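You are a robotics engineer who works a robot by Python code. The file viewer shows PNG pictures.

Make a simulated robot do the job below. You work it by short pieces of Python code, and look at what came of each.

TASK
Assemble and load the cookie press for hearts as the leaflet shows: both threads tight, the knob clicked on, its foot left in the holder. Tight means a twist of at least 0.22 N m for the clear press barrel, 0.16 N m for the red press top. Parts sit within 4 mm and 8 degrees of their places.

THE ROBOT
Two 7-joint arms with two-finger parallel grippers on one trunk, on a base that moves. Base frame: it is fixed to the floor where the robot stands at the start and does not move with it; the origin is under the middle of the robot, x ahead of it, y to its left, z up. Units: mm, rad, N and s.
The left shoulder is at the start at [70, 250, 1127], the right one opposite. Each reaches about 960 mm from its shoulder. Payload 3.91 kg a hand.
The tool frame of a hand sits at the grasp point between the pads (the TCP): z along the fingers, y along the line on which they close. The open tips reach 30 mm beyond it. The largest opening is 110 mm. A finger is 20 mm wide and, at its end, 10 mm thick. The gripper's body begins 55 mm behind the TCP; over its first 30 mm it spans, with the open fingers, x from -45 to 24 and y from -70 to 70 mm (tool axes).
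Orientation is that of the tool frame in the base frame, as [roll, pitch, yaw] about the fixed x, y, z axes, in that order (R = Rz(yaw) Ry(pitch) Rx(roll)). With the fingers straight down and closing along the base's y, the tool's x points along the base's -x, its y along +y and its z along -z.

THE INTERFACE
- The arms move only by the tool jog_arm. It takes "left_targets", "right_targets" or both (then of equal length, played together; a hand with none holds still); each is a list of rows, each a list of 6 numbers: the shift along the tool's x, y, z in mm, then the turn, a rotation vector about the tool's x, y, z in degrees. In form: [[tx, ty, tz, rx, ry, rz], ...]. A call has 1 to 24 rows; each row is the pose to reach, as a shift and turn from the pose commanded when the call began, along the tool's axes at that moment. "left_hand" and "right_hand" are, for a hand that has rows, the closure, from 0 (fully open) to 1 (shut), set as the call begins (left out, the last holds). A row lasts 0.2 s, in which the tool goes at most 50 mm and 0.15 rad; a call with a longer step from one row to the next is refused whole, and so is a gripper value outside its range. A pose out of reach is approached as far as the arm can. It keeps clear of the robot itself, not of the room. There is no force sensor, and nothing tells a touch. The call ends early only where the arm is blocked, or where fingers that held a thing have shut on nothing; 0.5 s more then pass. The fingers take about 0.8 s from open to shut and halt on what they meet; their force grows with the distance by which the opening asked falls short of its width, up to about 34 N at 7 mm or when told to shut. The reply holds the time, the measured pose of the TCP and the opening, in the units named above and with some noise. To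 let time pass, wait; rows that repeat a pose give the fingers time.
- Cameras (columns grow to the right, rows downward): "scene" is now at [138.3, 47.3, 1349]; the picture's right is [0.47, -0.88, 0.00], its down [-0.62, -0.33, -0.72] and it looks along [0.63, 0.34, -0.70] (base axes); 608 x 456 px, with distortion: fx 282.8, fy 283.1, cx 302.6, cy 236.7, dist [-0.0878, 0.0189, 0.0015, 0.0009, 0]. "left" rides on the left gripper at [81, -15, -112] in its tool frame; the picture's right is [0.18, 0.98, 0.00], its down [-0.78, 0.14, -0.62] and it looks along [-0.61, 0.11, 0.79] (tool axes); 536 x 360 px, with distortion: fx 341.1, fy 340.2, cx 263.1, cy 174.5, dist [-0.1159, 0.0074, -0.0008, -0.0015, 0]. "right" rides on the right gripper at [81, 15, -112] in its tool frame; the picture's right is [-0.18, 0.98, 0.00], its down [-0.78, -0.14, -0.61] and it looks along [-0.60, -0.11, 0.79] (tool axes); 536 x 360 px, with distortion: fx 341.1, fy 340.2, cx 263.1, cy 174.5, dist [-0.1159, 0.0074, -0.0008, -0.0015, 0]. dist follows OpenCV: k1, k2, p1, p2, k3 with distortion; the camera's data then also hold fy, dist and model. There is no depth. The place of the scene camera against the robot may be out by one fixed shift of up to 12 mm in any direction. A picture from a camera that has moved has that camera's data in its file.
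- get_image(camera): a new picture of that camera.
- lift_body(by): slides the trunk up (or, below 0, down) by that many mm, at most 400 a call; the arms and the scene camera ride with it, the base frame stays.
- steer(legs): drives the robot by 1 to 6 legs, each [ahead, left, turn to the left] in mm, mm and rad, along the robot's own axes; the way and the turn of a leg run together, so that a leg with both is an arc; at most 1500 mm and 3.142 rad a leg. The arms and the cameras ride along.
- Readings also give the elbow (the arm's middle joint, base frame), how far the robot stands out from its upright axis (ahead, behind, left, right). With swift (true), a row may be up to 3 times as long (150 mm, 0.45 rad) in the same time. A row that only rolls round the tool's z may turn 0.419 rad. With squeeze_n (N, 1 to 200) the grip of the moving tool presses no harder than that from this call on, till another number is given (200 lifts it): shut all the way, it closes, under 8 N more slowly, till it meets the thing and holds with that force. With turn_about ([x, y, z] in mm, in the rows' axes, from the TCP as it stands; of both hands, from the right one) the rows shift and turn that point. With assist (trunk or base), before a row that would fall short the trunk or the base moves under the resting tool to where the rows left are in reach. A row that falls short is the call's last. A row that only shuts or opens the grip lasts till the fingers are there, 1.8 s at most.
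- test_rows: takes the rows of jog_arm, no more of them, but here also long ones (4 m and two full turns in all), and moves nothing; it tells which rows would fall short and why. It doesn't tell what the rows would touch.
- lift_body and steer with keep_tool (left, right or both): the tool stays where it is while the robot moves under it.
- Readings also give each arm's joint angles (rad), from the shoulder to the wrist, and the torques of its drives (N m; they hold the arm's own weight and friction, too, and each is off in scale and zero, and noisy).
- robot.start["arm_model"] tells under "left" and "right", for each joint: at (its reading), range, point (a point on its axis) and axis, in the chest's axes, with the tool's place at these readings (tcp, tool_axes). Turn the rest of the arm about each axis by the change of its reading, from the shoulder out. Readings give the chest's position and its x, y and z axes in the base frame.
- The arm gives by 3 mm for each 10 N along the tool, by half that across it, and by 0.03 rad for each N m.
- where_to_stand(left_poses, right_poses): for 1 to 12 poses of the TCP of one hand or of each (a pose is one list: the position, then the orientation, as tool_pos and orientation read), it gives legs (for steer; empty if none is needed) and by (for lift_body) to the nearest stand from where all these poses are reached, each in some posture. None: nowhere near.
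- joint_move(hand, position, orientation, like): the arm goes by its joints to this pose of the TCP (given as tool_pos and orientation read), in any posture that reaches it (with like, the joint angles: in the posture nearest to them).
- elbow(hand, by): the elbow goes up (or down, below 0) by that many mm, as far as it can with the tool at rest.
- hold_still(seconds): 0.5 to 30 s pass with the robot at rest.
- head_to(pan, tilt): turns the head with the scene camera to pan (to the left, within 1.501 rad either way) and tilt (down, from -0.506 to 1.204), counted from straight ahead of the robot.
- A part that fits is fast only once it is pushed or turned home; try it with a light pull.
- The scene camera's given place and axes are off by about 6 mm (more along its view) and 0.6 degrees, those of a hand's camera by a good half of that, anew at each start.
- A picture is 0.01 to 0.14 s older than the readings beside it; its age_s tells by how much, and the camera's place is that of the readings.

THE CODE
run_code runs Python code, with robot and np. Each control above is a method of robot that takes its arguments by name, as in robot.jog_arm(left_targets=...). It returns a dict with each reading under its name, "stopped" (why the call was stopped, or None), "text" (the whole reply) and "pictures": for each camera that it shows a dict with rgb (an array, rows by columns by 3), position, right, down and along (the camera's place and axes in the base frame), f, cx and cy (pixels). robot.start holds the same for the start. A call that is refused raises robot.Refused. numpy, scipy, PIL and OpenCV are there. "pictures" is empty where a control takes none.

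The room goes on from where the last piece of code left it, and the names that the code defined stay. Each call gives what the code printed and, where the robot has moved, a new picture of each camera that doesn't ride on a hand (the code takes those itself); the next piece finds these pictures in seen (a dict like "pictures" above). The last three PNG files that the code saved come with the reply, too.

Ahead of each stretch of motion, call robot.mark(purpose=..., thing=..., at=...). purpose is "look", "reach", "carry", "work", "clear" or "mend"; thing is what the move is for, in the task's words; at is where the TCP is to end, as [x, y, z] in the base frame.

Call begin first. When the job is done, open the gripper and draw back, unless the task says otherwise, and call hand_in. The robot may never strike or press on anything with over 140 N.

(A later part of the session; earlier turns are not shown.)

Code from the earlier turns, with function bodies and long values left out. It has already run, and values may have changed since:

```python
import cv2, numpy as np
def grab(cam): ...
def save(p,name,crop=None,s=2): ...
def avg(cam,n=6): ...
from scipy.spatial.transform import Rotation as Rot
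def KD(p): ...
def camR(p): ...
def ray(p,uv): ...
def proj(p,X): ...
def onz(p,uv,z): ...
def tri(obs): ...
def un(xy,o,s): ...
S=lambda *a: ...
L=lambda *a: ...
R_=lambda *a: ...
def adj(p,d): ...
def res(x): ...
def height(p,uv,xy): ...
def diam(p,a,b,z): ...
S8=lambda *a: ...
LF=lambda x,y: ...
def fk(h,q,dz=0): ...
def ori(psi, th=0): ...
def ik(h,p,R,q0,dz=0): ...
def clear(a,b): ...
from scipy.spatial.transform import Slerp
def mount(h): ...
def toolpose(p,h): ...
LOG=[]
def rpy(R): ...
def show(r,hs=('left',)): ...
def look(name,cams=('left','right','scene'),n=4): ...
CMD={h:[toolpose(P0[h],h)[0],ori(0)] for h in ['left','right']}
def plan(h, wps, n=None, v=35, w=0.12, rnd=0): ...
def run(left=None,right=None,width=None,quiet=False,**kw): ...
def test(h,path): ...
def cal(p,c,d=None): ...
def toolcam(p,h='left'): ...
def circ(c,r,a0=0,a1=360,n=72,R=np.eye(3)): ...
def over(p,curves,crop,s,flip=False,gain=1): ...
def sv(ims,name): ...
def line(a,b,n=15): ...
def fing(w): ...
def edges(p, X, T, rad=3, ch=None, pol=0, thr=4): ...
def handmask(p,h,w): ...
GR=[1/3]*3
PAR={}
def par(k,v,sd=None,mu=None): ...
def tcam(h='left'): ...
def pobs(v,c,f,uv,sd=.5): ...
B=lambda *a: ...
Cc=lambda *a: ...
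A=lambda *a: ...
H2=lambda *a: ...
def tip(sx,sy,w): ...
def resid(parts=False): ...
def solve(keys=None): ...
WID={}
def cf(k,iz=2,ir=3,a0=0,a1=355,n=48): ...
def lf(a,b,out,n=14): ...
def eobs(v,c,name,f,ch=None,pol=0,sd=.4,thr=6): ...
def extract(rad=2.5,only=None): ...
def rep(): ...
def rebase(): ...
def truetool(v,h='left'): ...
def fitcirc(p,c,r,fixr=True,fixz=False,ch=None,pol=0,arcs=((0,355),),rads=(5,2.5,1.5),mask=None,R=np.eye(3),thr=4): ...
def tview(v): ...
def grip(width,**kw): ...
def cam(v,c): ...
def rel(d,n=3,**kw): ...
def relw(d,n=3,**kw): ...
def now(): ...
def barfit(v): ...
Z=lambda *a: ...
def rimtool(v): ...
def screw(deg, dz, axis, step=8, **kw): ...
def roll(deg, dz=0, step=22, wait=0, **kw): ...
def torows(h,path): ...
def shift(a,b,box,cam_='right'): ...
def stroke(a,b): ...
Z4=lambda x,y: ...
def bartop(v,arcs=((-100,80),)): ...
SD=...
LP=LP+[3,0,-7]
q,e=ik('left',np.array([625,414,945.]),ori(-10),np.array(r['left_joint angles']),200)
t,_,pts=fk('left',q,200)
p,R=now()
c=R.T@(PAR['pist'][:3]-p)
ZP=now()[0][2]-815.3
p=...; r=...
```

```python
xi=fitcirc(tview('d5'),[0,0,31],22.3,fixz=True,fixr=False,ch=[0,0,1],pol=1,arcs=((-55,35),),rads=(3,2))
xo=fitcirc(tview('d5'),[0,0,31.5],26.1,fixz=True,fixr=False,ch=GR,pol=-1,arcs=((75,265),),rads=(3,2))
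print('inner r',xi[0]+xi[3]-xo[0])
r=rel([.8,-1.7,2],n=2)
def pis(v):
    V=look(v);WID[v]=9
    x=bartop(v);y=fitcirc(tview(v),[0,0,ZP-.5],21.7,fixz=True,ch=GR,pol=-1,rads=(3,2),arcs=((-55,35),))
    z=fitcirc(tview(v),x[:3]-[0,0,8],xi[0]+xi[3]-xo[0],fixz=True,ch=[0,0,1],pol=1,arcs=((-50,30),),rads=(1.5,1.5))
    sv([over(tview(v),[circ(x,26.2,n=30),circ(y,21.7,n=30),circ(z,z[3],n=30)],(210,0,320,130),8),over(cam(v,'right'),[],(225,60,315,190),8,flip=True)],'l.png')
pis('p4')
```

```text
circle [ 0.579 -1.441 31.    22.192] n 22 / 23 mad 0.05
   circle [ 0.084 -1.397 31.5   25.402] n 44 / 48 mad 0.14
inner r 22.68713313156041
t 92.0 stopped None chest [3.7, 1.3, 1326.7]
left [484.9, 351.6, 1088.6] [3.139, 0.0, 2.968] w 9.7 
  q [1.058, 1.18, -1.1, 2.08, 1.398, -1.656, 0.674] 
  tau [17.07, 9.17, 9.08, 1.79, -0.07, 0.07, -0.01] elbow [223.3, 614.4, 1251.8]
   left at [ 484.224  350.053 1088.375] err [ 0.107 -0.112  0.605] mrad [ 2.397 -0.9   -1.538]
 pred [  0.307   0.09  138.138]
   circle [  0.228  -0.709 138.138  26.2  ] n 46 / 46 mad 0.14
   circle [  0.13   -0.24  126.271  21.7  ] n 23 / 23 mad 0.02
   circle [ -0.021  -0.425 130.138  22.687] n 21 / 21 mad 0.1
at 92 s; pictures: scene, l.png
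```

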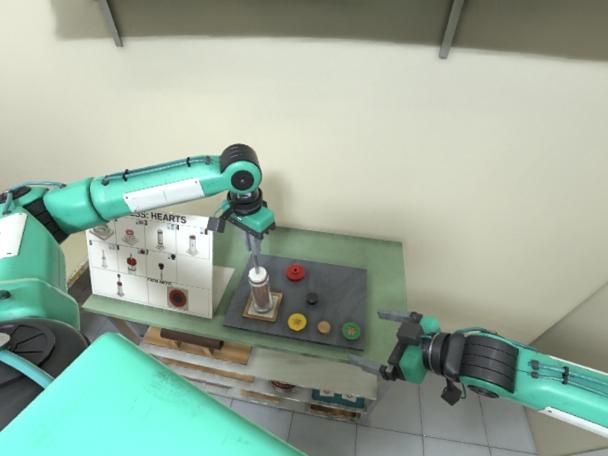

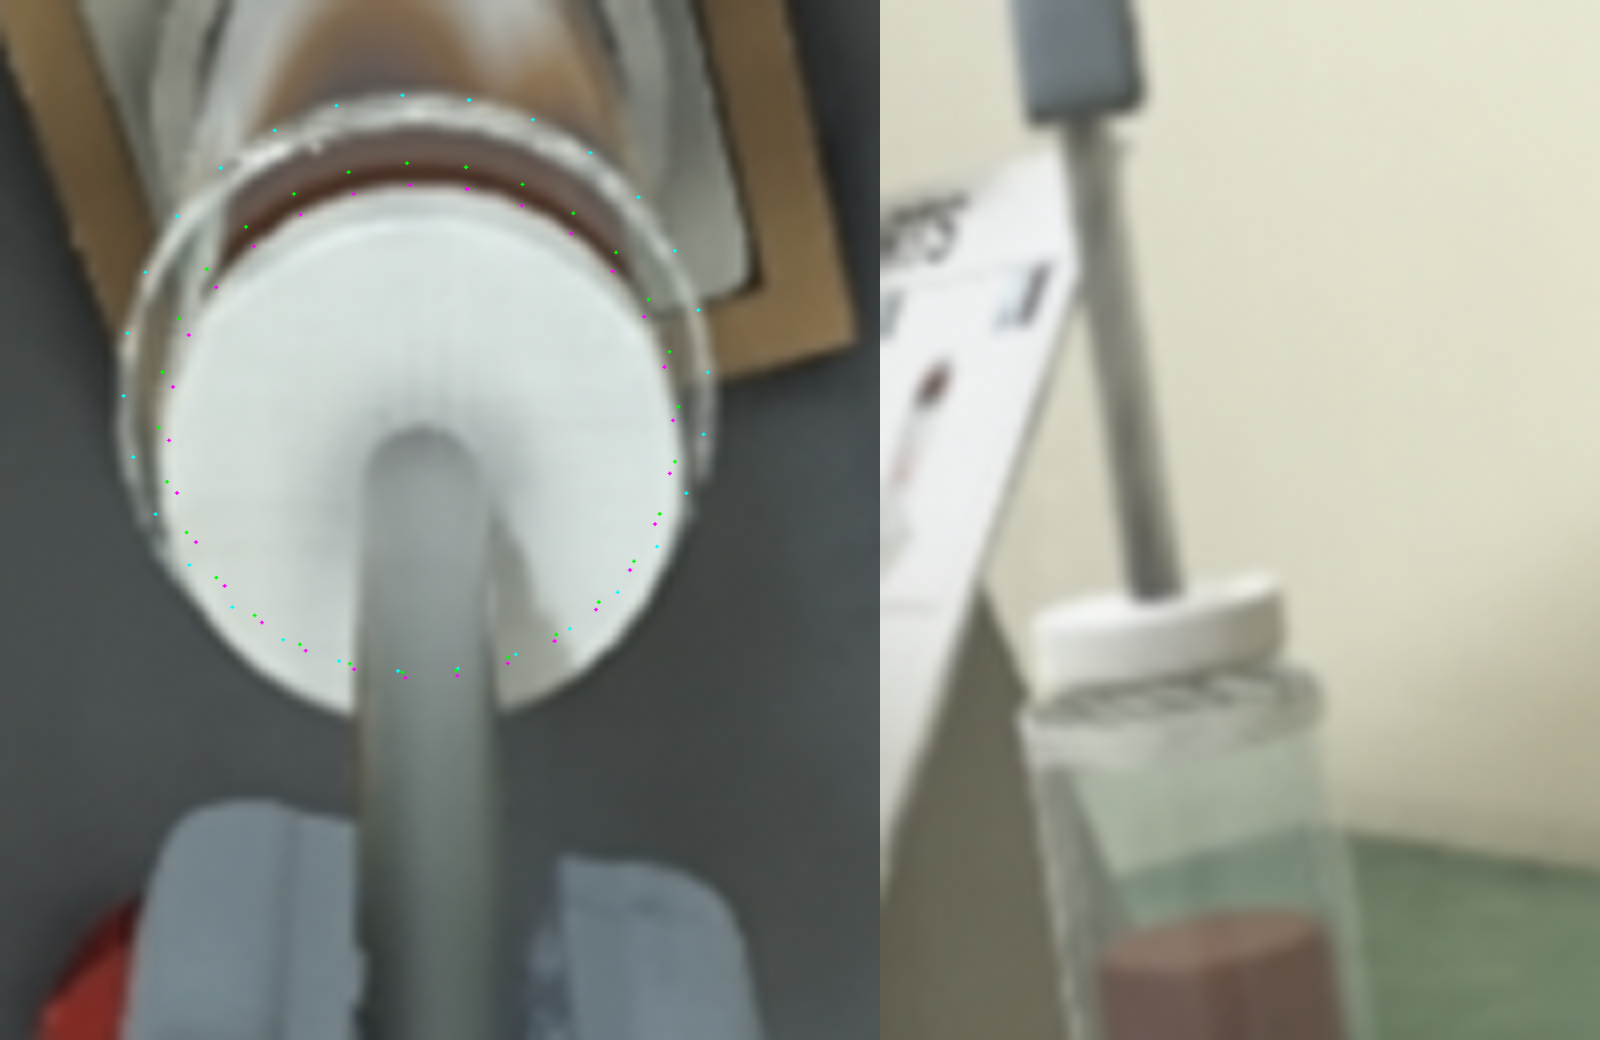

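```python
r=rel([0,-.2,10],n=4)
e=now()[0][2]-CMD['left'][0][2];print('lag',e)
if e<2.5:
    dz=now()[0][2]-(914.3+ZP)+.5
    r=rel([0,0,dz],n=6)
V=look('p5');WID['p5']=9
y=fitcirc(tview('p5'),[0,0,ZP-10.3],21.7,fixz=True,ch=GR,pol=-1,rads=(3,2))
sv([over(tview('p5'),[circ(y,21.7,n=30)],(200,0,330,200),5),over(cam('p5','right'),[],(225,0,315,200),6,flip=True)],'l.png')
```

```text
t 93.1 stopped None chest [3.7, 1.3, 1326.7]
left [484.1, 351.9, 1079.6] [3.139, 0.0, 2.968] w 9.7 
  q [1.044, 1.178, -1.107, 2.08, 1.382, -1.641, 0.674] 
  tau [16.74, 9.78, 9.09, 1.86, -0.06, 0.13, -0.1] elbow [221.4, 614.4, 1249.8]
   left at [ 484.58   350.012 1079.545] err [0.498 0.044 1.774] mrad [ 4.575 -0.512 -1.358]
lag 1.4519193349169655
t 94.7 stopped None chest [3.4, 1.1, 1326.8]
left [483.7, 349.9, 1041.3] [3.139, 0.0, 2.968] w 9.7 
  q [0.979, 1.169, -1.136, 2.059, 1.316, -1.573, 0.665] 
  tau [14.78, 9.99, 8.16, 1.78, -0.1, 0.17, -0.09] elbow [216.9, 613.5, 1240.2]
   left at [ 484.248  350.074 1040.794] err [0.165 0.106 1.675] mrad [ 2.799 -1.118 -0.614]
   circle [ -0.004  -0.105 116.471  21.7  ] n 53 / 89 mad 0.13
at 95 s; pictures: scene, l.png
```

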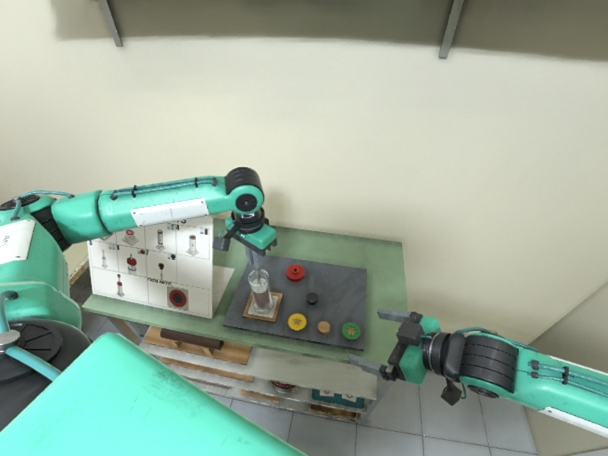

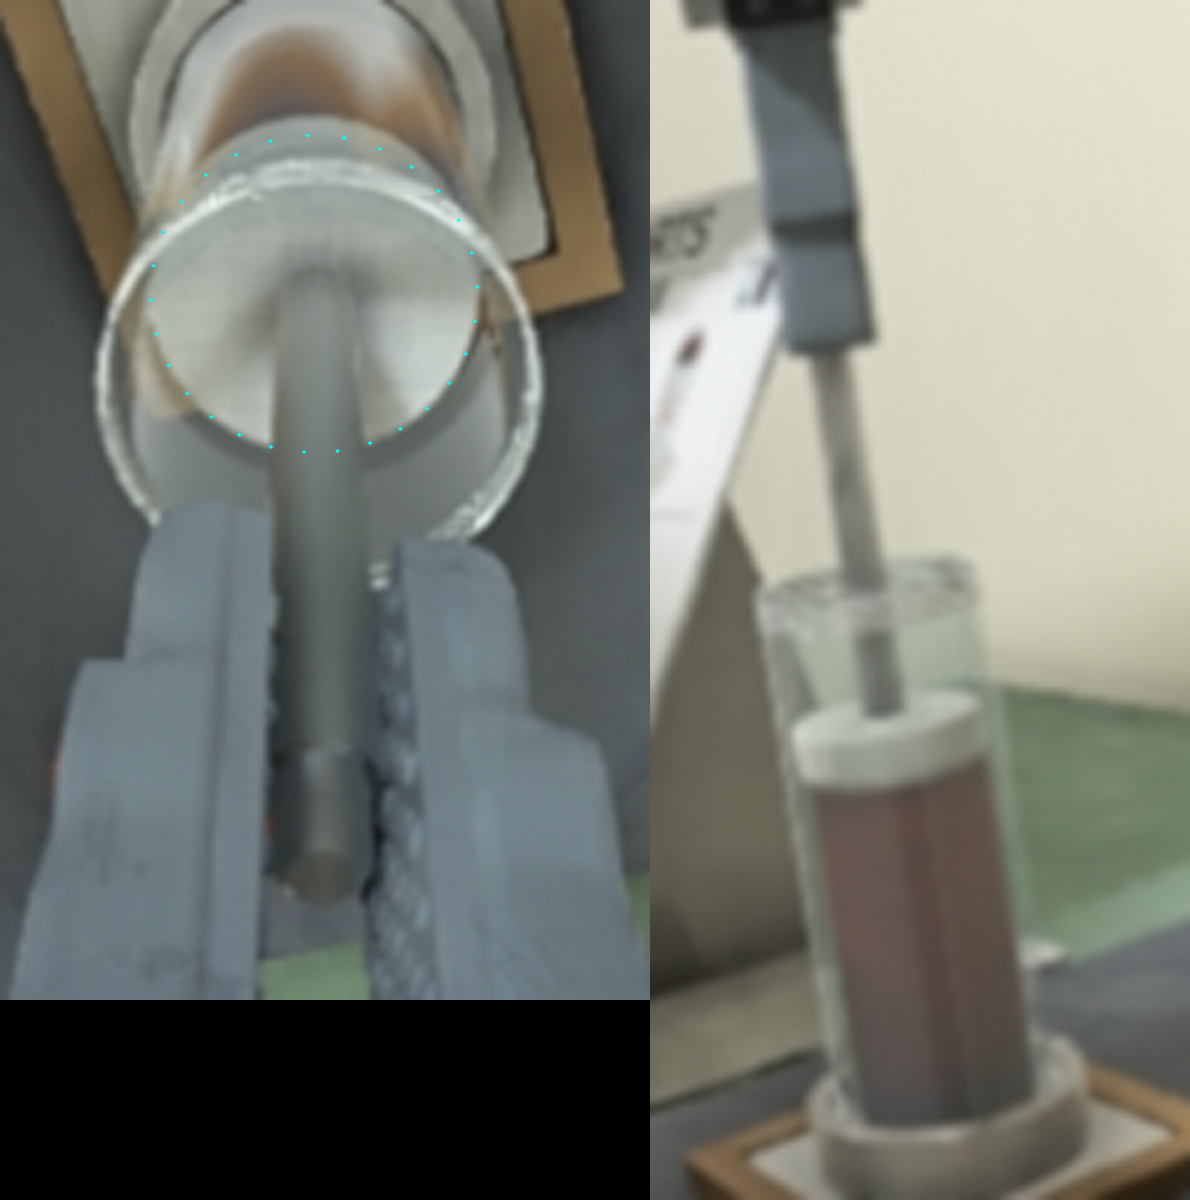

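```python
def jac(h,q,dz):
    t,R,_=fk(h,q,dz);J=np.zeros((6,7))
    for i in range(7):
        d=q.copy();d[i]+=1e-4;t2,R2,_=fk(h,d,dz);J[:3,i]=(t2-t)/1e-4;J[3:,i]=300*Rot.from_matrix(R2@R.T).as_rotvec()/1e-4
    return t,R,J
def track(q,path,h='left',dz=200):
    out=[];q=np.array(q,float)
    for p,R in path:
        for k in range(3):
            t,Rr,J=jac(h,q,dz);q=q+np.linalg.pinv(J)@np.r_[p-t,300*Rot.from_matrix(R@Rr.T).as_rotvec()]
        out.append(q.copy())
    return out
def swivel(q,by,h='left',dz=200):
    q=np.array(q,float);p,R,pts=fk(h,q,dz);z0=pts[3,2]
    for k in range(200):
        n=np.linalg.svd(jac(h,q,dz)[2])[2][-1];z=fk(h,q,dz)[2][3,2]
        if z-z0>=by: break
        if fk(h,q+.01*n,dz)[2][3,2]<z: n=-n
        q=track(q+.03*n,[(p,R)])[0]
    return q
ROD=np.linspace([484.6,351.5,830],[484.6,351.5,1048],30)
def segd(a,b,P): return min(np.linalg.norm(P-(a+(b-a)*t),axis=1).min() for t in np.linspace(0,1,25))
def rpt(qs,every=1):
    for q in qs[::-every][::-1]:
        t,R,pts=fk('left',q,200);print(t.round(),round(np.degrees(np.arctan2(-R[0,1],R[1,1]))),q.round(2),'el',pts[3].round(),'fore: rod',round(segd(pts[3],pts[5],ROD)),'leaf',round(segd(pts[3],pts[5],LP)),'hand: rod',round(segd(pts[5],t,ROD)),'leaf',round(segd(pts[5],t,LP)))
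# how well does this predict past moves?
LL=[l for l in LOG if 'left_joint angles' in l]
for a,b in zip(LL[1:-1],LL[2:]):
    if np.linalg.norm(np.array(a['left_tool_pos'])-b['left_tool_pos'])>100:
        pa,Ra,_=fk('left',a['left_joint angles'],200);pb,Rb,eb=fk('left',b['left_joint angles'],200);sl=Slerp([0,1],Rot.from_matrix([Ra,Rb]))
        q=track(a['left_joint angles'],[(pa+(pb-pa)*u,sl(u).as_matrix()) for u in np.linspace(.05,1,20)])[-1];print(fk('left',q,200)[2][3].round(),eb[3].round())
TH=-27;GP=np.array([-3,0,30.])
def cpose(pt,psi,gp=None): R=ori(psi,TH);return (np.array(pt,float)-R@(GP if gp is None else gp),R)
q0=LOG[-1]['left_joint angles']
for by in(120,200):
  q1=swivel(q0,by);print('by',by,q1)
  for ps in(-40,0,40,80):
    pl=plan('left',[((490,350,1095),None),cpose((631,322,1050),ps),cpose((631.4,321.9,820),ps)],n=24)
    rpt(track(q1,pl)[-1:])
```

```text
[ 327.  486. 1134.] [ 329.  487. 1137.]
[ 222.  594. 1195.] [ 221.  594. 1193.]
[ 364.  426. 1123.] [ 368.  433. 1135.]
[ 206.  596. 1181.] [ 205.  595. 1179.]
[ 244.  585. 1199.] [ 243.  585. 1196.]
[ 219.  611. 1246.] [ 219.  611. 1245.]
[ 283.  565. 1207.] [ 283.  565. 1207.]
[ 220.  611. 1250.] [ 220.  612. 1252.]
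by 120 [ 1.806  1.148 -2.125  2.059  1.49  -1.23   0.724]
[640. 315. 848.] -40 [ 1.35  0.39 -2.13  0.92  1.73 -1.4  -0.16] el [ 433.  387. 1233.] fore: rod 115 leaf 190 hand: rod 159 leaf 266
[642. 322. 848.] 0 [ 1.3   0.42 -2.07  0.74  2.   -1.44  0.25] el [ 425.  394. 1217.] fore: rod 110 leaf 161 hand: rod 161 leaf 263
[640. 329. 848.] 40 [ 1.29  0.55 -2.01  0.83  2.2  -1.29  0.78] el [ 402.  444. 1221.] fore: rod 117 leaf 112 hand: rod 157 leaf 221
[633. 333. 848.] 80 [ 1.3   0.74 -2.    1.09  2.26 -0.93  1.4 ] el [ 362.  505. 1235.] fore: rod 125 leaf 69 hand: rod 150 leaf 156
by 200 [ 2.145  0.983 -2.583  2.059  1.619 -0.981  0.728]
[640. 315. 848.] -40 [ 1.44  0.32 -2.42  0.92  1.98 -1.28 -0.2 ] el [ 447.  361. 1263.] fore: rod 136 leaf 214 hand: rod 159 leaf 266
[642. 322. 848.] 0 [ 1.39  0.36 -2.37  0.74  2.28 -1.35  0.19] el [ 439.  375. 1242.] fore: rod 125 leaf 179 hand: rod 161 leaf 263
[640. 329. 848.] 40 [ 1.39  0.49 -2.33  0.83  2.49 -1.2   0.69] el [ 420.  425. 1250.] fore: rod 127 leaf 130 hand: rod 157 leaf 221
[633. 333. 848.] 80 [ 1.44  0.67 -2.33  1.1   2.58 -0.83  1.26] el [ 387.  485. 1272.] fore: rod 129 leaf 85 hand: rod 150 leaf 156
at 95 s; pictures: none, as the robot has not moved
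```

```python
import copy
sav=copy.deepcopy(CMD)
q1=swivel(q0,130)
pl=plan('left',[((488,350,1097),None),cpose((615,325,1060),0),cpose((631.4,321.9,860),0)],n=16,rnd=20);qs=track(q1,pl);rpt(qs,2);CMD['left']=list(pl[-1])
pl=plan('left',[cpose((631.4,321.9,820),0)],n=3);qs=track(qs[-1],pl);rpt(qs,3);CMD['left']=list(pl[-1])
print('carry')
pl=plan('left',[cpose((625,323,900),5),cpose((570,335,1072),70),cpose((484.6,351.5,1072),100)],n=20,rnd=20);qs=track(qs[-1],pl);rpt(qs,2);CMD['left']=list(pl[-1])
pl=plan('left',[cpose((484.6,351.5,955),100)],n=6);qs=track(qs[-1],pl);rpt(qs,3)
for k in range(2):
    print('screw')
    qs=track(qs[-1],[cpose((484.6,351.5,952),a) for a in np.arange(100,-211,-10)]);rpt(qs,3)
    qs=track(qs[-1],[cpose((484.6,351.5,952),a) for a in np.arange(-210,101,10)]);rpt(qs,40)
CMD=sav
```

```text
[ 487.  350. 1081.] -10 [ 1.92  1.14 -2.15  2.05  1.58 -1.27  0.69] el [ 242.  606. 1378.] fore: rod 223 leaf 264 hand: rod 33 leaf 160
[ 524.  344. 1095.] -7 [ 1.91  1.02 -2.13  1.87  1.75 -1.36  0.64] el [ 284.  580. 1392.] fore: rod 244 leaf 272 hand: rod 61 leaf 166
[ 575.  334. 1091.] -4 [ 1.84  0.83 -2.11  1.58  1.93 -1.48  0.56] el [ 342.  534. 1392.] fore: rod 264 leaf 273 hand: rod 101 leaf 181
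[ 621.  326. 1083.] 0 [ 1.75  0.66 -2.11  1.25  2.08 -1.64  0.47] el [ 392.  479. 1375.] fore: rod 273 leaf 273 hand: rod 143 leaf 204
[ 630.  324. 1035.] 0 [ 1.66  0.61 -2.11  1.17  2.06 -1.58  0.44] el [ 405.  464. 1348.] fore: rod 241 leaf 244 hand: rod 148 leaf 211
[635. 323. 981.] 0 [ 1.57  0.57 -2.12  1.09  2.05 -1.52  0.4 ] el [ 415.  450. 1316.] fore: rod 204 leaf 214 hand: rod 153 leaf 223
[639. 323. 927.] 0 [ 1.47  0.51 -2.12  0.97  2.04 -1.47  0.34] el [ 423.  430. 1281.] fore: rod 169 leaf 188 hand: rod 157 leaf 238
[642. 322. 888.] 0 [ 1.4   0.46 -2.12  0.86  2.04 -1.45  0.29] el [ 427.  412. 1253.] fore: rod 142 leaf 174 hand: rod 161 leaf 251
[642. 322. 848.] 0 [ 1.32  0.41 -2.12  0.74  2.05 -1.42  0.24] el [ 428.  392. 1222.] fore: rod 113 leaf 164 hand: rod 161 leaf 263
carry
[639. 323. 894.] 3 [ 1.41  0.49 -2.12  0.9   2.06 -1.44  0.35] el [ 424.  421. 1258.] fore: rod 146 leaf 171 hand: rod 157 leaf 246
[631. 326. 941.] 10 [ 1.5   0.57 -2.11  1.04  2.09 -1.45  0.5 ] el [ 412.  451. 1291.] fore: rod 177 leaf 182 hand: rod 149 leaf 227
[620. 329. 972.] 22 [ 1.56  0.66 -2.1   1.15  2.14 -1.43  0.7 ] el [ 394.  481. 1312.] fore: rod 195 leaf 185 hand: rod 137 leaf 207
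[ 609.  333. 1003.] 33 [ 1.62  0.75 -2.1   1.26  2.18 -1.39  0.9 ] el [ 372.  509. 1332.] fore: rod 212 leaf 191 hand: rod 126 leaf 189
[ 598.  337. 1034.] 45 [ 1.69  0.84 -2.1   1.37  2.21 -1.34  1.11] el [ 347.  535. 1349.] fore: rod 228 leaf 201 hand: rod 114 leaf 177
[ 587.  341. 1065.] 57 [ 1.76  0.93 -2.11  1.48  2.22 -1.28  1.32] el [ 319.  558. 1365.] fore: rod 244 leaf 214 hand: rod 104 leaf 170
[ 575.  345. 1094.] 68 [ 1.84  1.01 -2.13  1.58  2.22 -1.23  1.53] el [ 289.  579. 1377.] fore: rod 258 leaf 229 hand: rod 102 leaf 169
[ 544.  351. 1100.] 80 [ 1.91  1.13 -2.17  1.74  2.15 -1.13  1.76] el [ 247.  604. 1378.] fore: rod 248 leaf 222 hand: rod 79 leaf 157
[ 508.  357. 1100.] 92 [ 1.98  1.26 -2.21  1.89  2.05 -1.05  2.01] el [ 199.  625. 1369.] fore: rod 241 leaf 219 hand: rod 58 leaf 151
[ 483.  362. 1100.] 100 [ 2.02  1.36 -2.24  2.    1.95 -1.02  2.2 ] el [ 162.  637. 1358.] fore: rod 242 leaf 225 hand: rod 53 leaf 153
[ 483.  362. 1040.] 100 [ 1.91  1.32 -2.29  1.97  1.92 -0.87  2.15] el [ 180.  632. 1352.] fore: rod 189 leaf 171 hand: rod 11 leaf 130
[483. 362. 983.] 100 [ 1.79  1.26 -2.33  1.91  1.92 -0.73  2.09] el [ 204.  625. 1343.] fore: rod 143 leaf 124 hand: rod 11 leaf 108
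screw
[485. 362. 980.] 90 [ 1.76  1.22 -2.3   1.85  2.   -0.81  1.88] el [ 218.  620. 1342.] fore: rod 140 leaf 114 hand: rod 11 leaf 101
[490. 361. 980.] 60 [ 1.71  1.11 -2.24  1.73  2.1  -1.06  1.37] el [ 262.  599. 1341.] fore: rod 140 leaf 113 hand: rod 11 leaf 100
[494. 357. 980.] 30 [ 1.69  0.98 -2.22  1.65  2.05 -1.25  0.97] el [ 304.  572. 1343.] fore: rod 140 leaf 140 hand: rod 11 leaf 125
[496. 352. 980.] 0 [ 1.69  0.88 -2.23  1.65  1.93 -1.38  0.61] el [ 336.  546. 1347.] fore: rod 140 leaf 173 hand: rod 11 leaf 141
[494. 346. 980.] -30 [ 1.71  0.8  -2.26  1.72  1.75 -1.43  0.29] el [ 356.  526. 1355.] fore: rod 139 leaf 203 hand: rod 11 leaf 146
[490. 342. 980.] -60 [ 1.75  0.77 -2.3   1.84  1.53 -1.42 -0.01] el [ 364.  516. 1365.] fore: rod 139 leaf 229 hand: rod 11 leaf 149
[485. 341. 980.] -90 [ 1.79  0.78 -2.38  1.99  1.27 -1.36 -0.3 ] el [ 360.  519. 1377.] fore: rod 140 leaf 246 hand: rod 11 leaf 150
[479. 342. 980.] -120 [ 1.85  0.83 -2.48  2.13  0.99 -1.25 -0.62] el [ 342.  535. 1388.] fore: rod 140 leaf 254 hand: rod 11 leaf 148
[475. 346. 980.] -150 [ 1.93  0.92 -2.61  2.22  0.72 -1.04 -1.  ] el [ 308.  561. 1398.] fore: rod 140 leaf 250 hand: rod 11 leaf 144
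[474. 352. 980.] 180 [ 2.07  1.01 -2.79  2.22  0.58 -0.72 -1.46] el [ 271.  583. 1414.] fore: rod 140 leaf 226 hand: rod 11 leaf 139
[475. 357. 980.] 150 [ 2.21  0.93 -3.03  2.14  0.54 -0.29 -1.86] el [ 273.  568. 1454.] fore: rod 140 leaf 187 hand: rod 11 leaf 132
[483. 362. 980.] 100 [ 1.69  1.28 -2.21  1.9   1.88 -0.76  2.11] el [ 199.  627. 1330.] fore: rod 140 leaf 122 hand: rod 11 leaf 107
screw
[485. 362. 980.] 90 [ 1.68  1.25 -2.19  1.85  1.96 -0.84  1.9 ] el [ 212.  623. 1330.] fore: rod 140 leaf 114 hand: rod 11 leaf 101
[490. 361. 980.] 60 [ 1.64  1.13 -2.14  1.73  2.06 -1.09  1.39] el [ 256.  603. 1329.] fore: rod 140 leaf 113 hand: rod 11 leaf 100
[494. 357. 980.] 30 [ 1.63  1.   -2.13  1.65  2.01 -1.29  0.99] el [ 298.  577. 1330.] fore: rod 140 leaf 139 hand: rod 11 leaf 125
[496. 352. 980.] 0 [ 1.64  0.9  -2.15  1.65  1.89 -1.42  0.63] el [ 330.  552. 1334.] fore: rod 140 leaf 170 hand: rod 11 leaf 141
[494. 346. 980.] -30 [ 1.66  0.83 -2.18  1.72  1.71 -1.48  0.3 ] el [ 350.  533. 1341.] fore: rod 138 leaf 200 hand: rod 11 leaf 146
[490. 342. 980.] -60 [ 1.7   0.8  -2.23  1.84  1.49 -1.47 -0.01] el [ 358.  524. 1351.] fore: rod 138 leaf 224 hand: rod 11 leaf 149
[485. 341. 980.] -90 [ 1.74  0.81 -2.3   1.99  1.24 -1.41 -0.32] el [ 353.  528. 1362.] fore: rod 140 leaf 242 hand: rod 11 leaf 150
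[479. 342. 980.] -120 [ 1.8   0.87 -2.41  2.13  0.97 -1.29 -0.65] el [ 334.  545. 1372.] fore: rod 140 leaf 251 hand: rod 11 leaf 148
[475. 346. 980.] -150 [ 1.88  0.97 -2.53  2.22  0.72 -1.08 -1.06] el [ 297.  573. 1381.] fore: rod 140 leaf 249 hand: rod 11 leaf 144
[474. 352. 980.] 180 [ 2.01  1.07 -2.7   2.22  0.61 -0.76 -1.55] el [ 255.  596. 1394.] fore: rod 140 leaf 226 hand: rod 11 leaf 139
[475. 357. 980.] 150 [ 2.2   1.   -2.97  2.14  0.69 -0.33 -2.05] el [ 259.  583. 1439.] fore: rod 140 leaf 187 hand: rod 11 leaf 132
[483. 362. 980.] 100 [ 1.6   1.3  -2.09  1.9   1.85 -0.8   2.12] el [ 194.  629. 1320.] fore: rod 140 leaf 122 hand: rod 11 leaf 107
at 95 s; pictures: none, as the robot has not moved
```

```python
robot.mark(purpose='clear',thing='plunger',at=[485,351,1097])
p,R=CMD['left']
r=run([(p,R)]*2+plan('left',[((485,350.5,1096),None)],n=4),width=78)
V=look('c0');WID['c0']=78
sv([over(cam('c0','left'),[circ([484.6,351.5,1048],3.7,n=9)],(200,0,330,200),5),over(cam('c0','right'),[[484.6,351.5,1048]],(225,0,315,200),6,flip=True)],'l.png')
robot.mark(purpose='reach',thing='red press top',at=[642,322,848])
r=robot.elbow(hand='left',by=130);show(r);print(now())
```

```text
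t 96.9 stopped None chest [3.6, 1.2, 1326.7]
left [484.1, 350.7, 1098.1] [3.141, -0.003, 2.967] w 78.1 
  q [1.058, 1.178, -1.072, 2.084, 1.414, -1.681, 0.674] 
  tau [16.31, 8.76, 8.57, 1.4, 0.02, -0.04, -0.06] elbow [221.2, 613.9, 1255.1]
   left at [ 484.893  351.612 1096.359] err [-0.107  1.112  0.359] mrad [ 0.186  2.936 -1.458]
t 98.9 stopped None chest [3.7, 0.5, 1326.1]
left [483.4, 350.4, 1098.2] [3.141, -0.003, 2.967] w 78.1 
  q [1.969, 1.161, -2.152, 2.084, 1.604, -1.311, 0.7] 
  tau [16.88, -4.98, 9.04, -0.35, 0.01, 0.09, -0.04] elbow [234.5, 608.4, 1382.4]
(array([ 484.054,  350.93 , 1097.485]), array([[-0.985,  0.174, -0.003],
       [ 0.174,  0.985,  0.001],
       [ 0.003,  0.001, -1.   ]]))
at 99 s; pictures: scene, l.png
```

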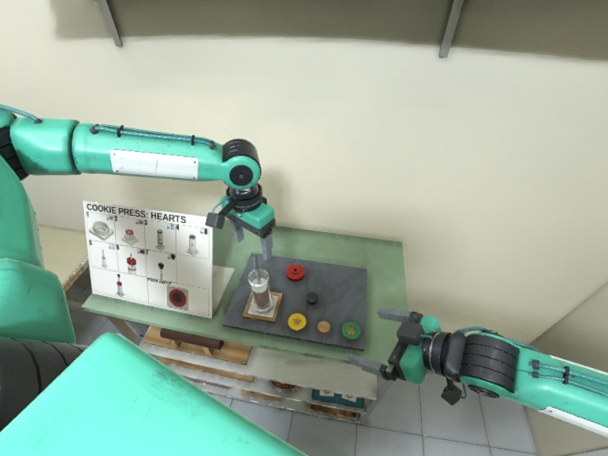

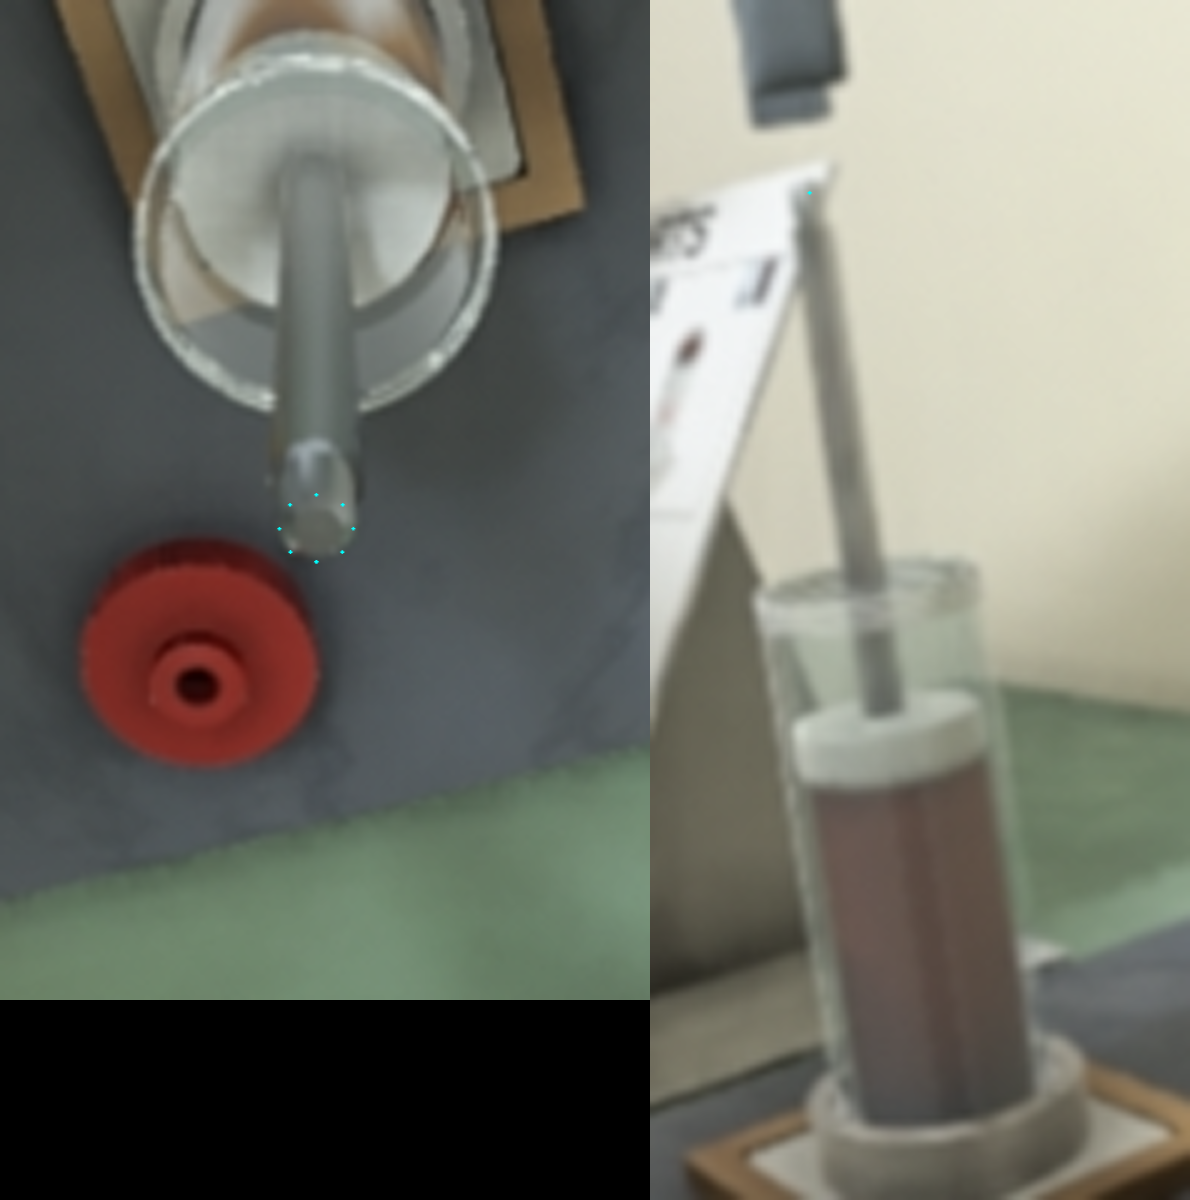

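```python
pl=plan('left',[((520,344,1097),ori(-8,-6)),cpose((615,325,1040),0),cpose((631.4,321.9,860),0)],rnd=25)
test('left',pl)
r=run(pl)
rpt([np.array(r['left_joint angles'])])
V=look('c1');WID['c1']=78
sv(over(cam('c1','left'),[circ(PAR['cap'],29.9,n=36),circ(np.r_[PAR['cap'][:2],838],11.5,n=18)],(130,0,400,200),5),'l.png');save(V['right']['rgb'][::-1,::-1].copy(),'r.png')
```

```text
every row is in reach
t 101.6 stopped None chest [6.0, 0.7, 1326.6]
left [641.9, 321.0, 889.6] [-3.137, -0.471, 3.139] w 78.1 
  q [1.403, 0.489, -2.1, 0.915, 2.021, -1.44, 0.325] 
  tau [30.29, 2.97, 6.16, -1.73, 0.06, -0.29, -0.05] elbow [424.9, 420.9, 1253.7]
   left at [642.25  320.148 888.459] err [-0.097 -1.752  0.367] mrad [-5.369 -0.091 -0.873]
[636. 320. 892.] 0 [ 1.4   0.49 -2.1   0.92  2.02 -1.44  0.32] el [ 423.  421. 1256.] fore: rod 143 leaf 172 hand: rod 155 leaf 247
at 102 s; pictures: scene, l.png, r.png
```

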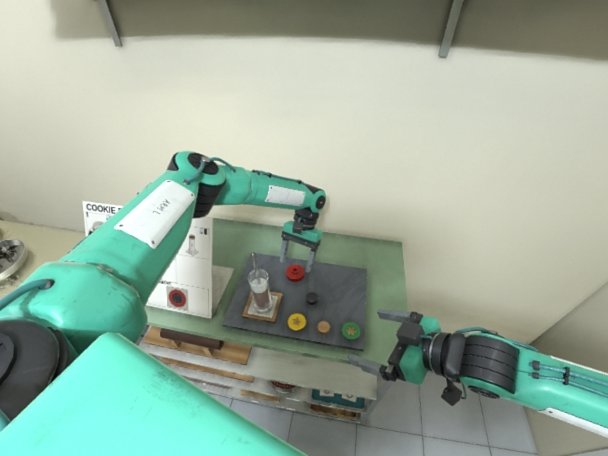

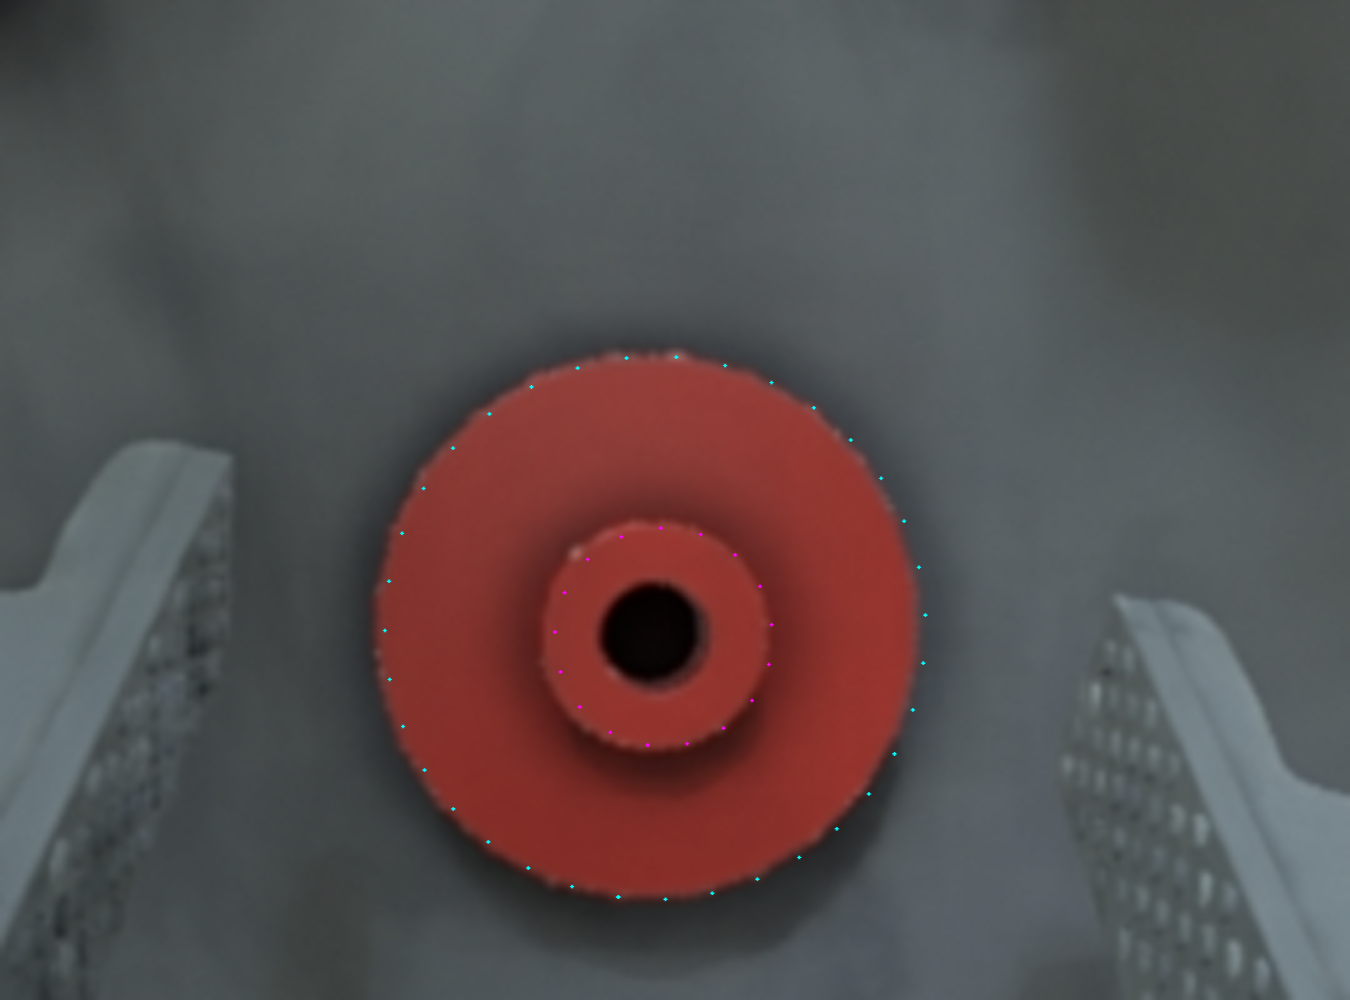

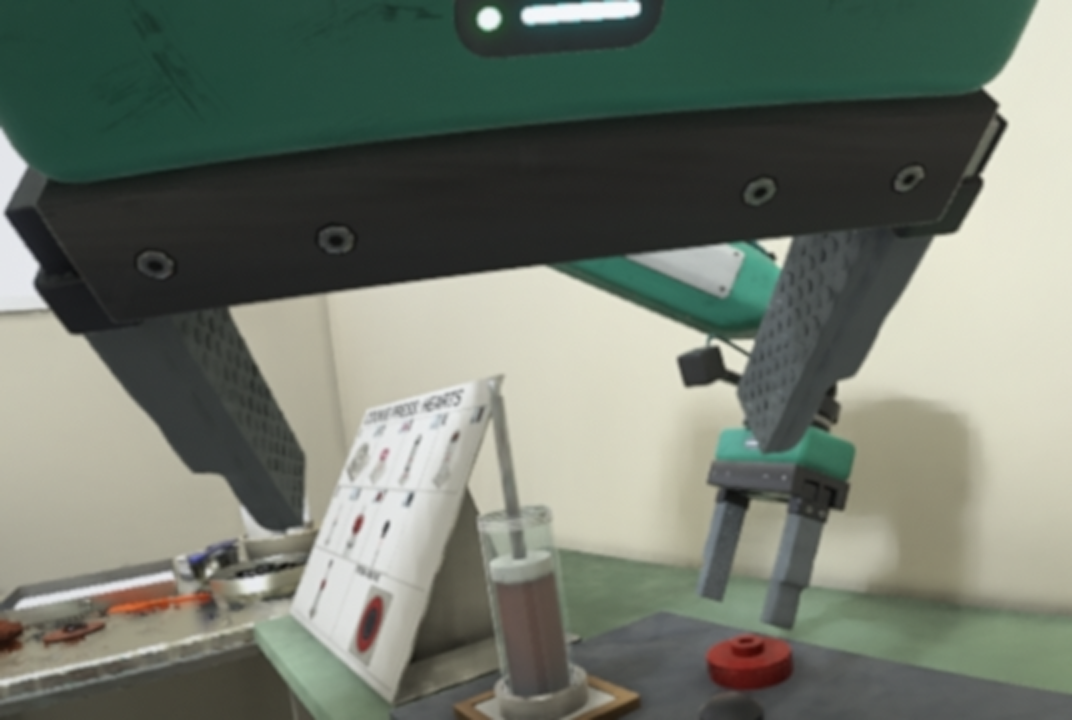

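```python
RL=ori(0,TH)
def lview(v):
    q=tview(v);R=RL@camR(q);q['position']=RL@(q['position']-GP);q['right'],q['down'],q['along']=R.T;return q
def lnow(): p,R=now();return p+R@GP,R@RL.T
def rell(d,n=3,**kw): return rel(RL.T@np.array(d,float),n,**kw)
RED=[1,-.5,-.5]
p,R=lnow();c=R.T@(PAR['cap'][:3]-p);print(c)
x=fitcirc(lview('c1'),c,29.9,ch=RED,pol=-1)
r=rell([x[0]*.8,x[1]*.8,(x[2]+c[2])/2-9.5],n=4,width=72)
V=look('c2');WID['c2']=72
p,R=lnow();c=R.T@(PAR['cap'][:3]-p);print(c)
x=fitcirc(lview('c2'),c,29.9,ch=RED,pol=-1)
sv([over(lview('c2'),[circ(x,29.9,n=36)],(130,30,400,220),4),over(cam('c2','right'),[],(110,0,210,90),7,flip=True)],'l.png')
```

```text
[  0.054   1.411 -30.497]
   circle [  0.051   1.036 -30.258  29.9  ] n 89 / 89 mad 0.12
t 102.9 stopped None chest [6.1, 0.7, 1327.1]
left [643.1, 322.4, 850.4] [3.141, -0.474, -3.142] w 71.8 
  q [1.328, 0.429, -2.114, 0.787, 2.037, -1.415, 0.265] 
  tau [30.69, 3.58, 5.15, -1.84, 0.0, -0.3, -0.01] elbow [425.0, 401.1, 1228.8]
   left at [642.838 322.826 849.071] err [0.451 0.097 0.857] mrad [-1.2    2.146 -0.472]
[-0.792 -0.916  8.763]
   circle [-0.817 -1.322  8.788 29.9  ] n 89 / 89 mad 0.12
at 103 s; pictures: scene, l.png
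```

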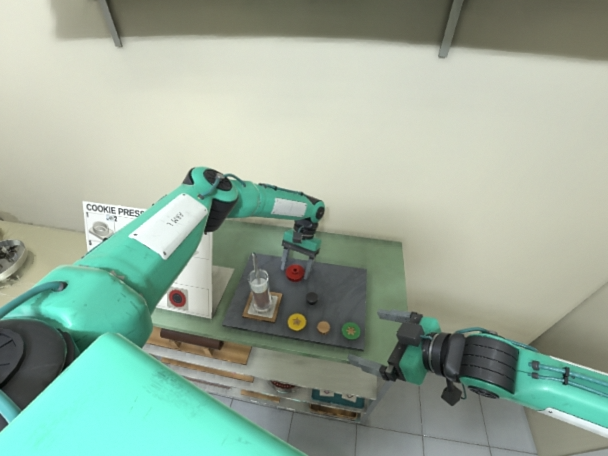

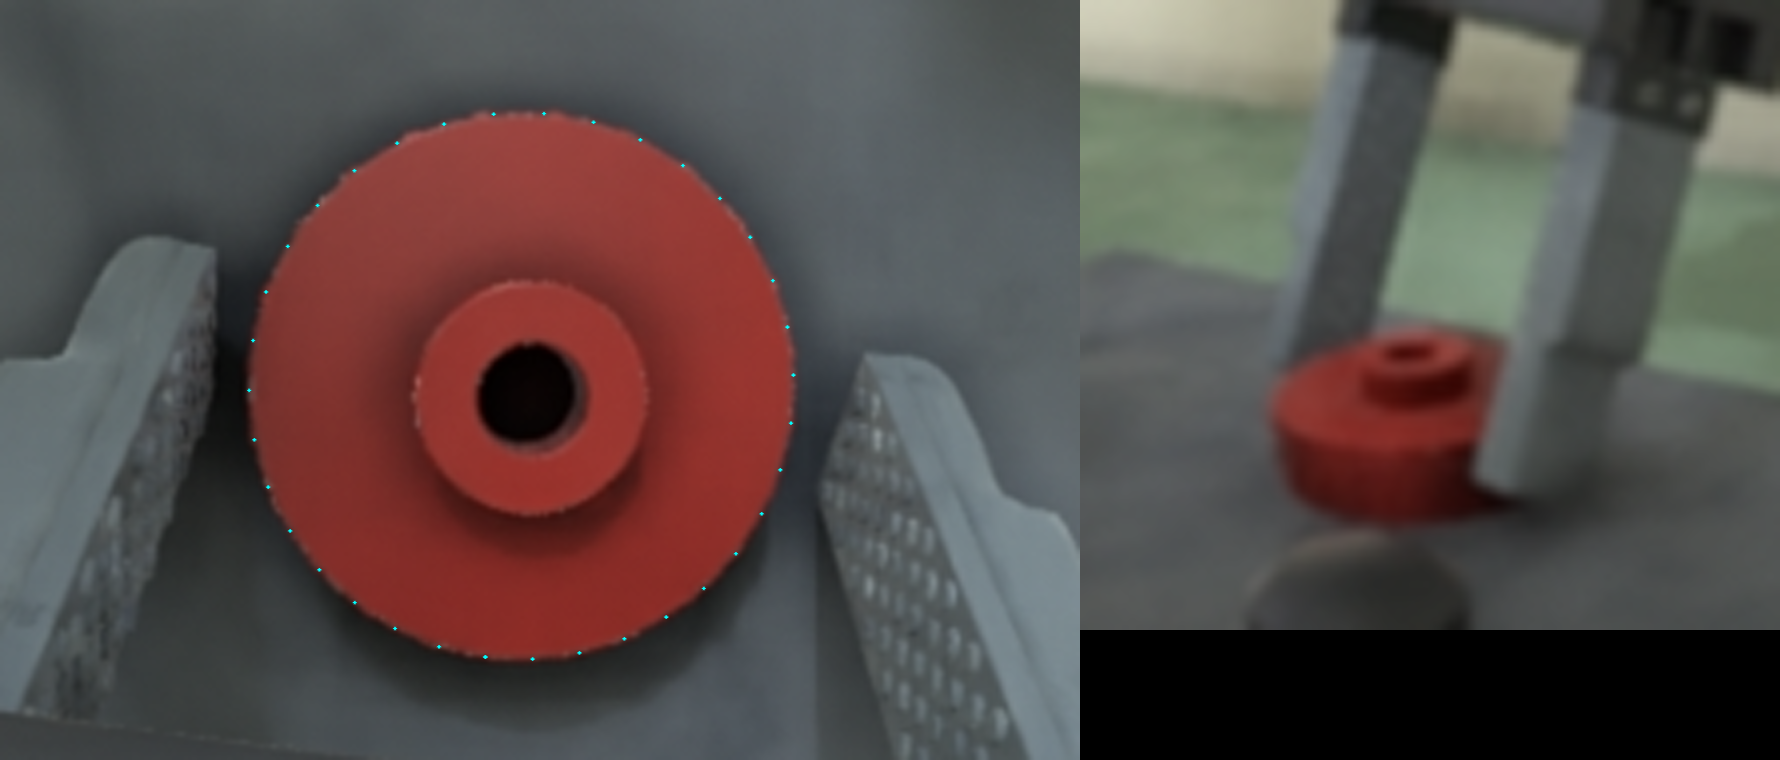

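```python
r=rell([-.4,-.8,-1],n=2,width=0,squeeze_n=20)
if r['left_width']>60.5: r=grip(0)
V=look('c3');WID['c3']=59
def capfit(v,z=9.8):
    t=lview(v)
    x=fitcirc(t,[-.3,0,z],29.9,ch=RED,pol=-1)
    y=fitcirc(t,x[:3]+[0,0,8],12,fixz=True,fixr=False,ch=[1,0,0],pol=-1,rads=(3,1.5))
    return x,y
x,y=capfit('c3')
if 56<r['left_width']<61:
    robot.mark(purpose='carry',thing='red press top',at=[483,362,985])
    pl=plan('left',[cpose((629,322,880),3),cpose((575,334,1070),72),cpose((490,350.5,1074),100),cpose((484.6,351.5,1049),100)],n=22,rnd=18)
    test('left',pl)
    r=run(pl)
    V=look('c4');WID['c4']=59;x,y=capfit('c4')
    p,R=lnow();c=R.T@([484.6,351.5,1048]-p);print(c)
    sv([over(lview('c4'),[circ(c,3.7,n=9)],(180,50,340,200),6),over(cam('c4','right'),[],(225,90,335,220),7,flip=True)],'l.png')
```

```text
t 104.2 stopped None chest [6.0, 0.7, 1327.1]
left [641.6, 322.8, 848.4] [3.141, -0.472, -3.142] w 58.8 
  q [1.326, 0.429, -2.112, 0.791, 2.033, -1.412, 0.269] 
  tau [29.77, 3.23, 5.28, -1.57, 0.05, -0.31, -0.03] elbow [428.9, 401.7, 1229.6]
   left at [643.527 322.014 847.789] err [1.539 0.085 0.575] mrad [0.044 2.142 0.368]
   circle [-0.407 -0.027 10.06  29.9  ] n 89 / 89 mad 0.12
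   circle [-0.393  0.014 18.06  12.055] n 89 / 89 mad 0.22
every row is in reach
t 109.0 stopped None chest [4.1, 1.2, 1328.9]
left [482.1, 363.5, 1078.9] [3.141, -0.473, -1.402] w 58.8 
  q [1.892, 1.375, -2.15, 2.011, 1.904, -0.991, 2.199] 
  tau [14.11, -4.42, 9.03, 0.58, 0.2, 0.41, 0.02] elbow [164.4, 642.3, 1349.6]
   left at [ 483.404  362.955 1077.897] err [0.705 0.674 0.805] mrad [-1.682 -0.329 -7.541]
   circle [-0.386  0.039  9.724 29.9  ] n 89 / 89 mad 0.13
   circle [-0.287  0.077 17.724 12.057] n 89 / 89 mad 0.11
[-1.037  0.359 -1.977]
at 109 s; pictures: scene, l.png
```

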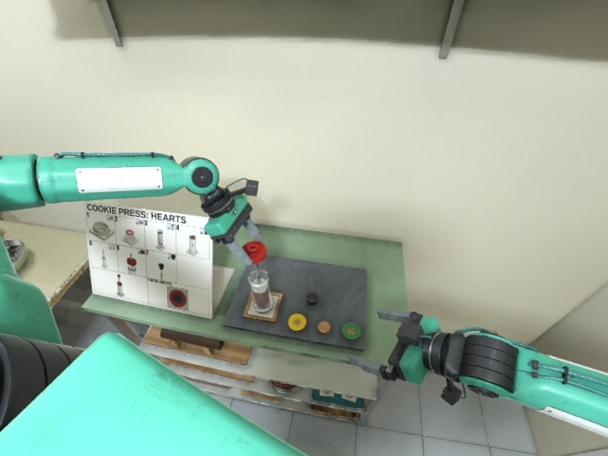

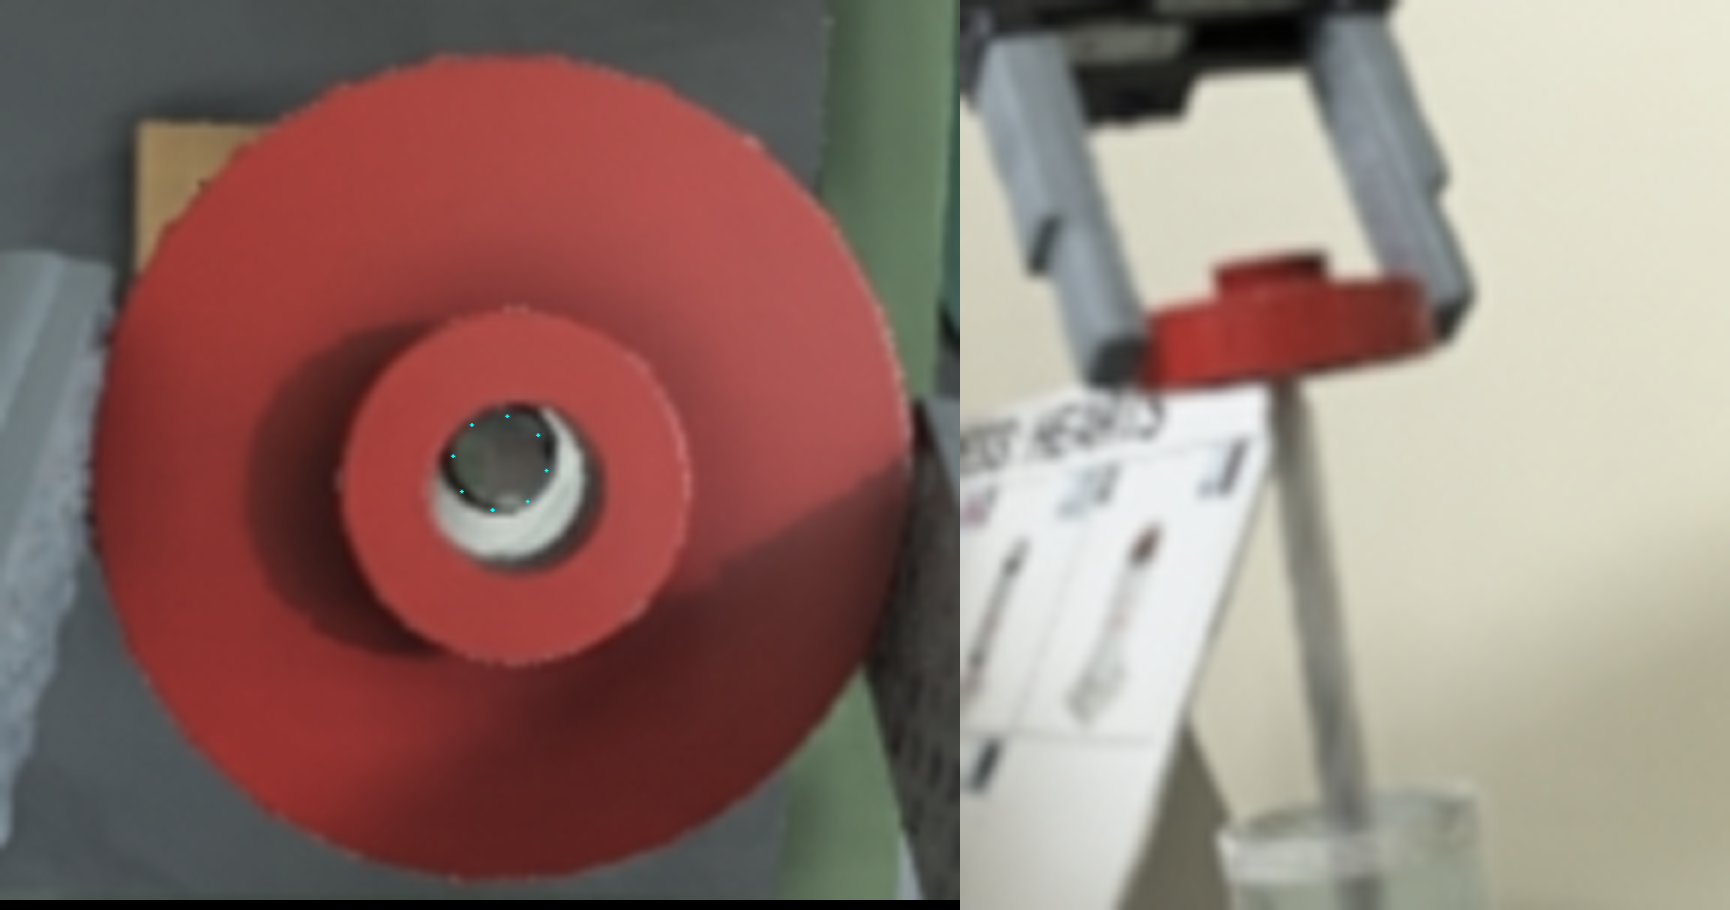

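```python
z=fitcirc(lview('c4'),[-1.3,.9,-11],4.85,fixz=True,ch=[0,1,0],pol=1,arcs=((-60,120),),rads=(2,1.5))
r=rell([(z[0]+.35)*.7,(z[1]-.05)*.7,-11],n=3)
V=look('c5');WID['c5']=59;x,y=capfit('c5')
z=fitcirc(lview('c5'),[-.5,.2,0],4.85,fixz=True,ch=[0,1,0],pol=1,arcs=((-60,120),),rads=(2,1.5))
sv([over(lview('c5'),[circ(z,4.85,n=13)],(230,100,300,160),14),over(cam('c5','right'),[],(225,90,335,220),7,flip=True)],'l.png')
```

```text
circle [ -1.258   1.021 -11.      4.85 ] n 46 / 46 mad 0.11
t 109.8 stopped None chest [3.7, 1.3, 1328.9]
left [480.4, 362.3, 1067.1] [3.14, -0.475, -1.392] w 58.8 
  q [1.869, 1.372, -2.157, 2.009, 1.89, -0.962, 2.203] 
  tau [14.69, -3.66, 9.18, 0.78, 0.26, 0.43, -0.1] elbow [165.6, 640.1, 1343.9]
   left at [ 482.289  363.153 1065.099] err [ 0.149  1.617 -0.993] mrad [-2.553  0.621  2.537]
   circle [-0.387  0.048  9.739 29.9  ] n 89 / 89 mad 0.13
   circle [-0.292  0.076 17.739 12.058] n 89 / 89 mad 0.12
   circle [-0.981 -0.157  0.     4.85 ] n 46 / 46 mad 0.03
at 110 s; pictures: scene, l.png
```

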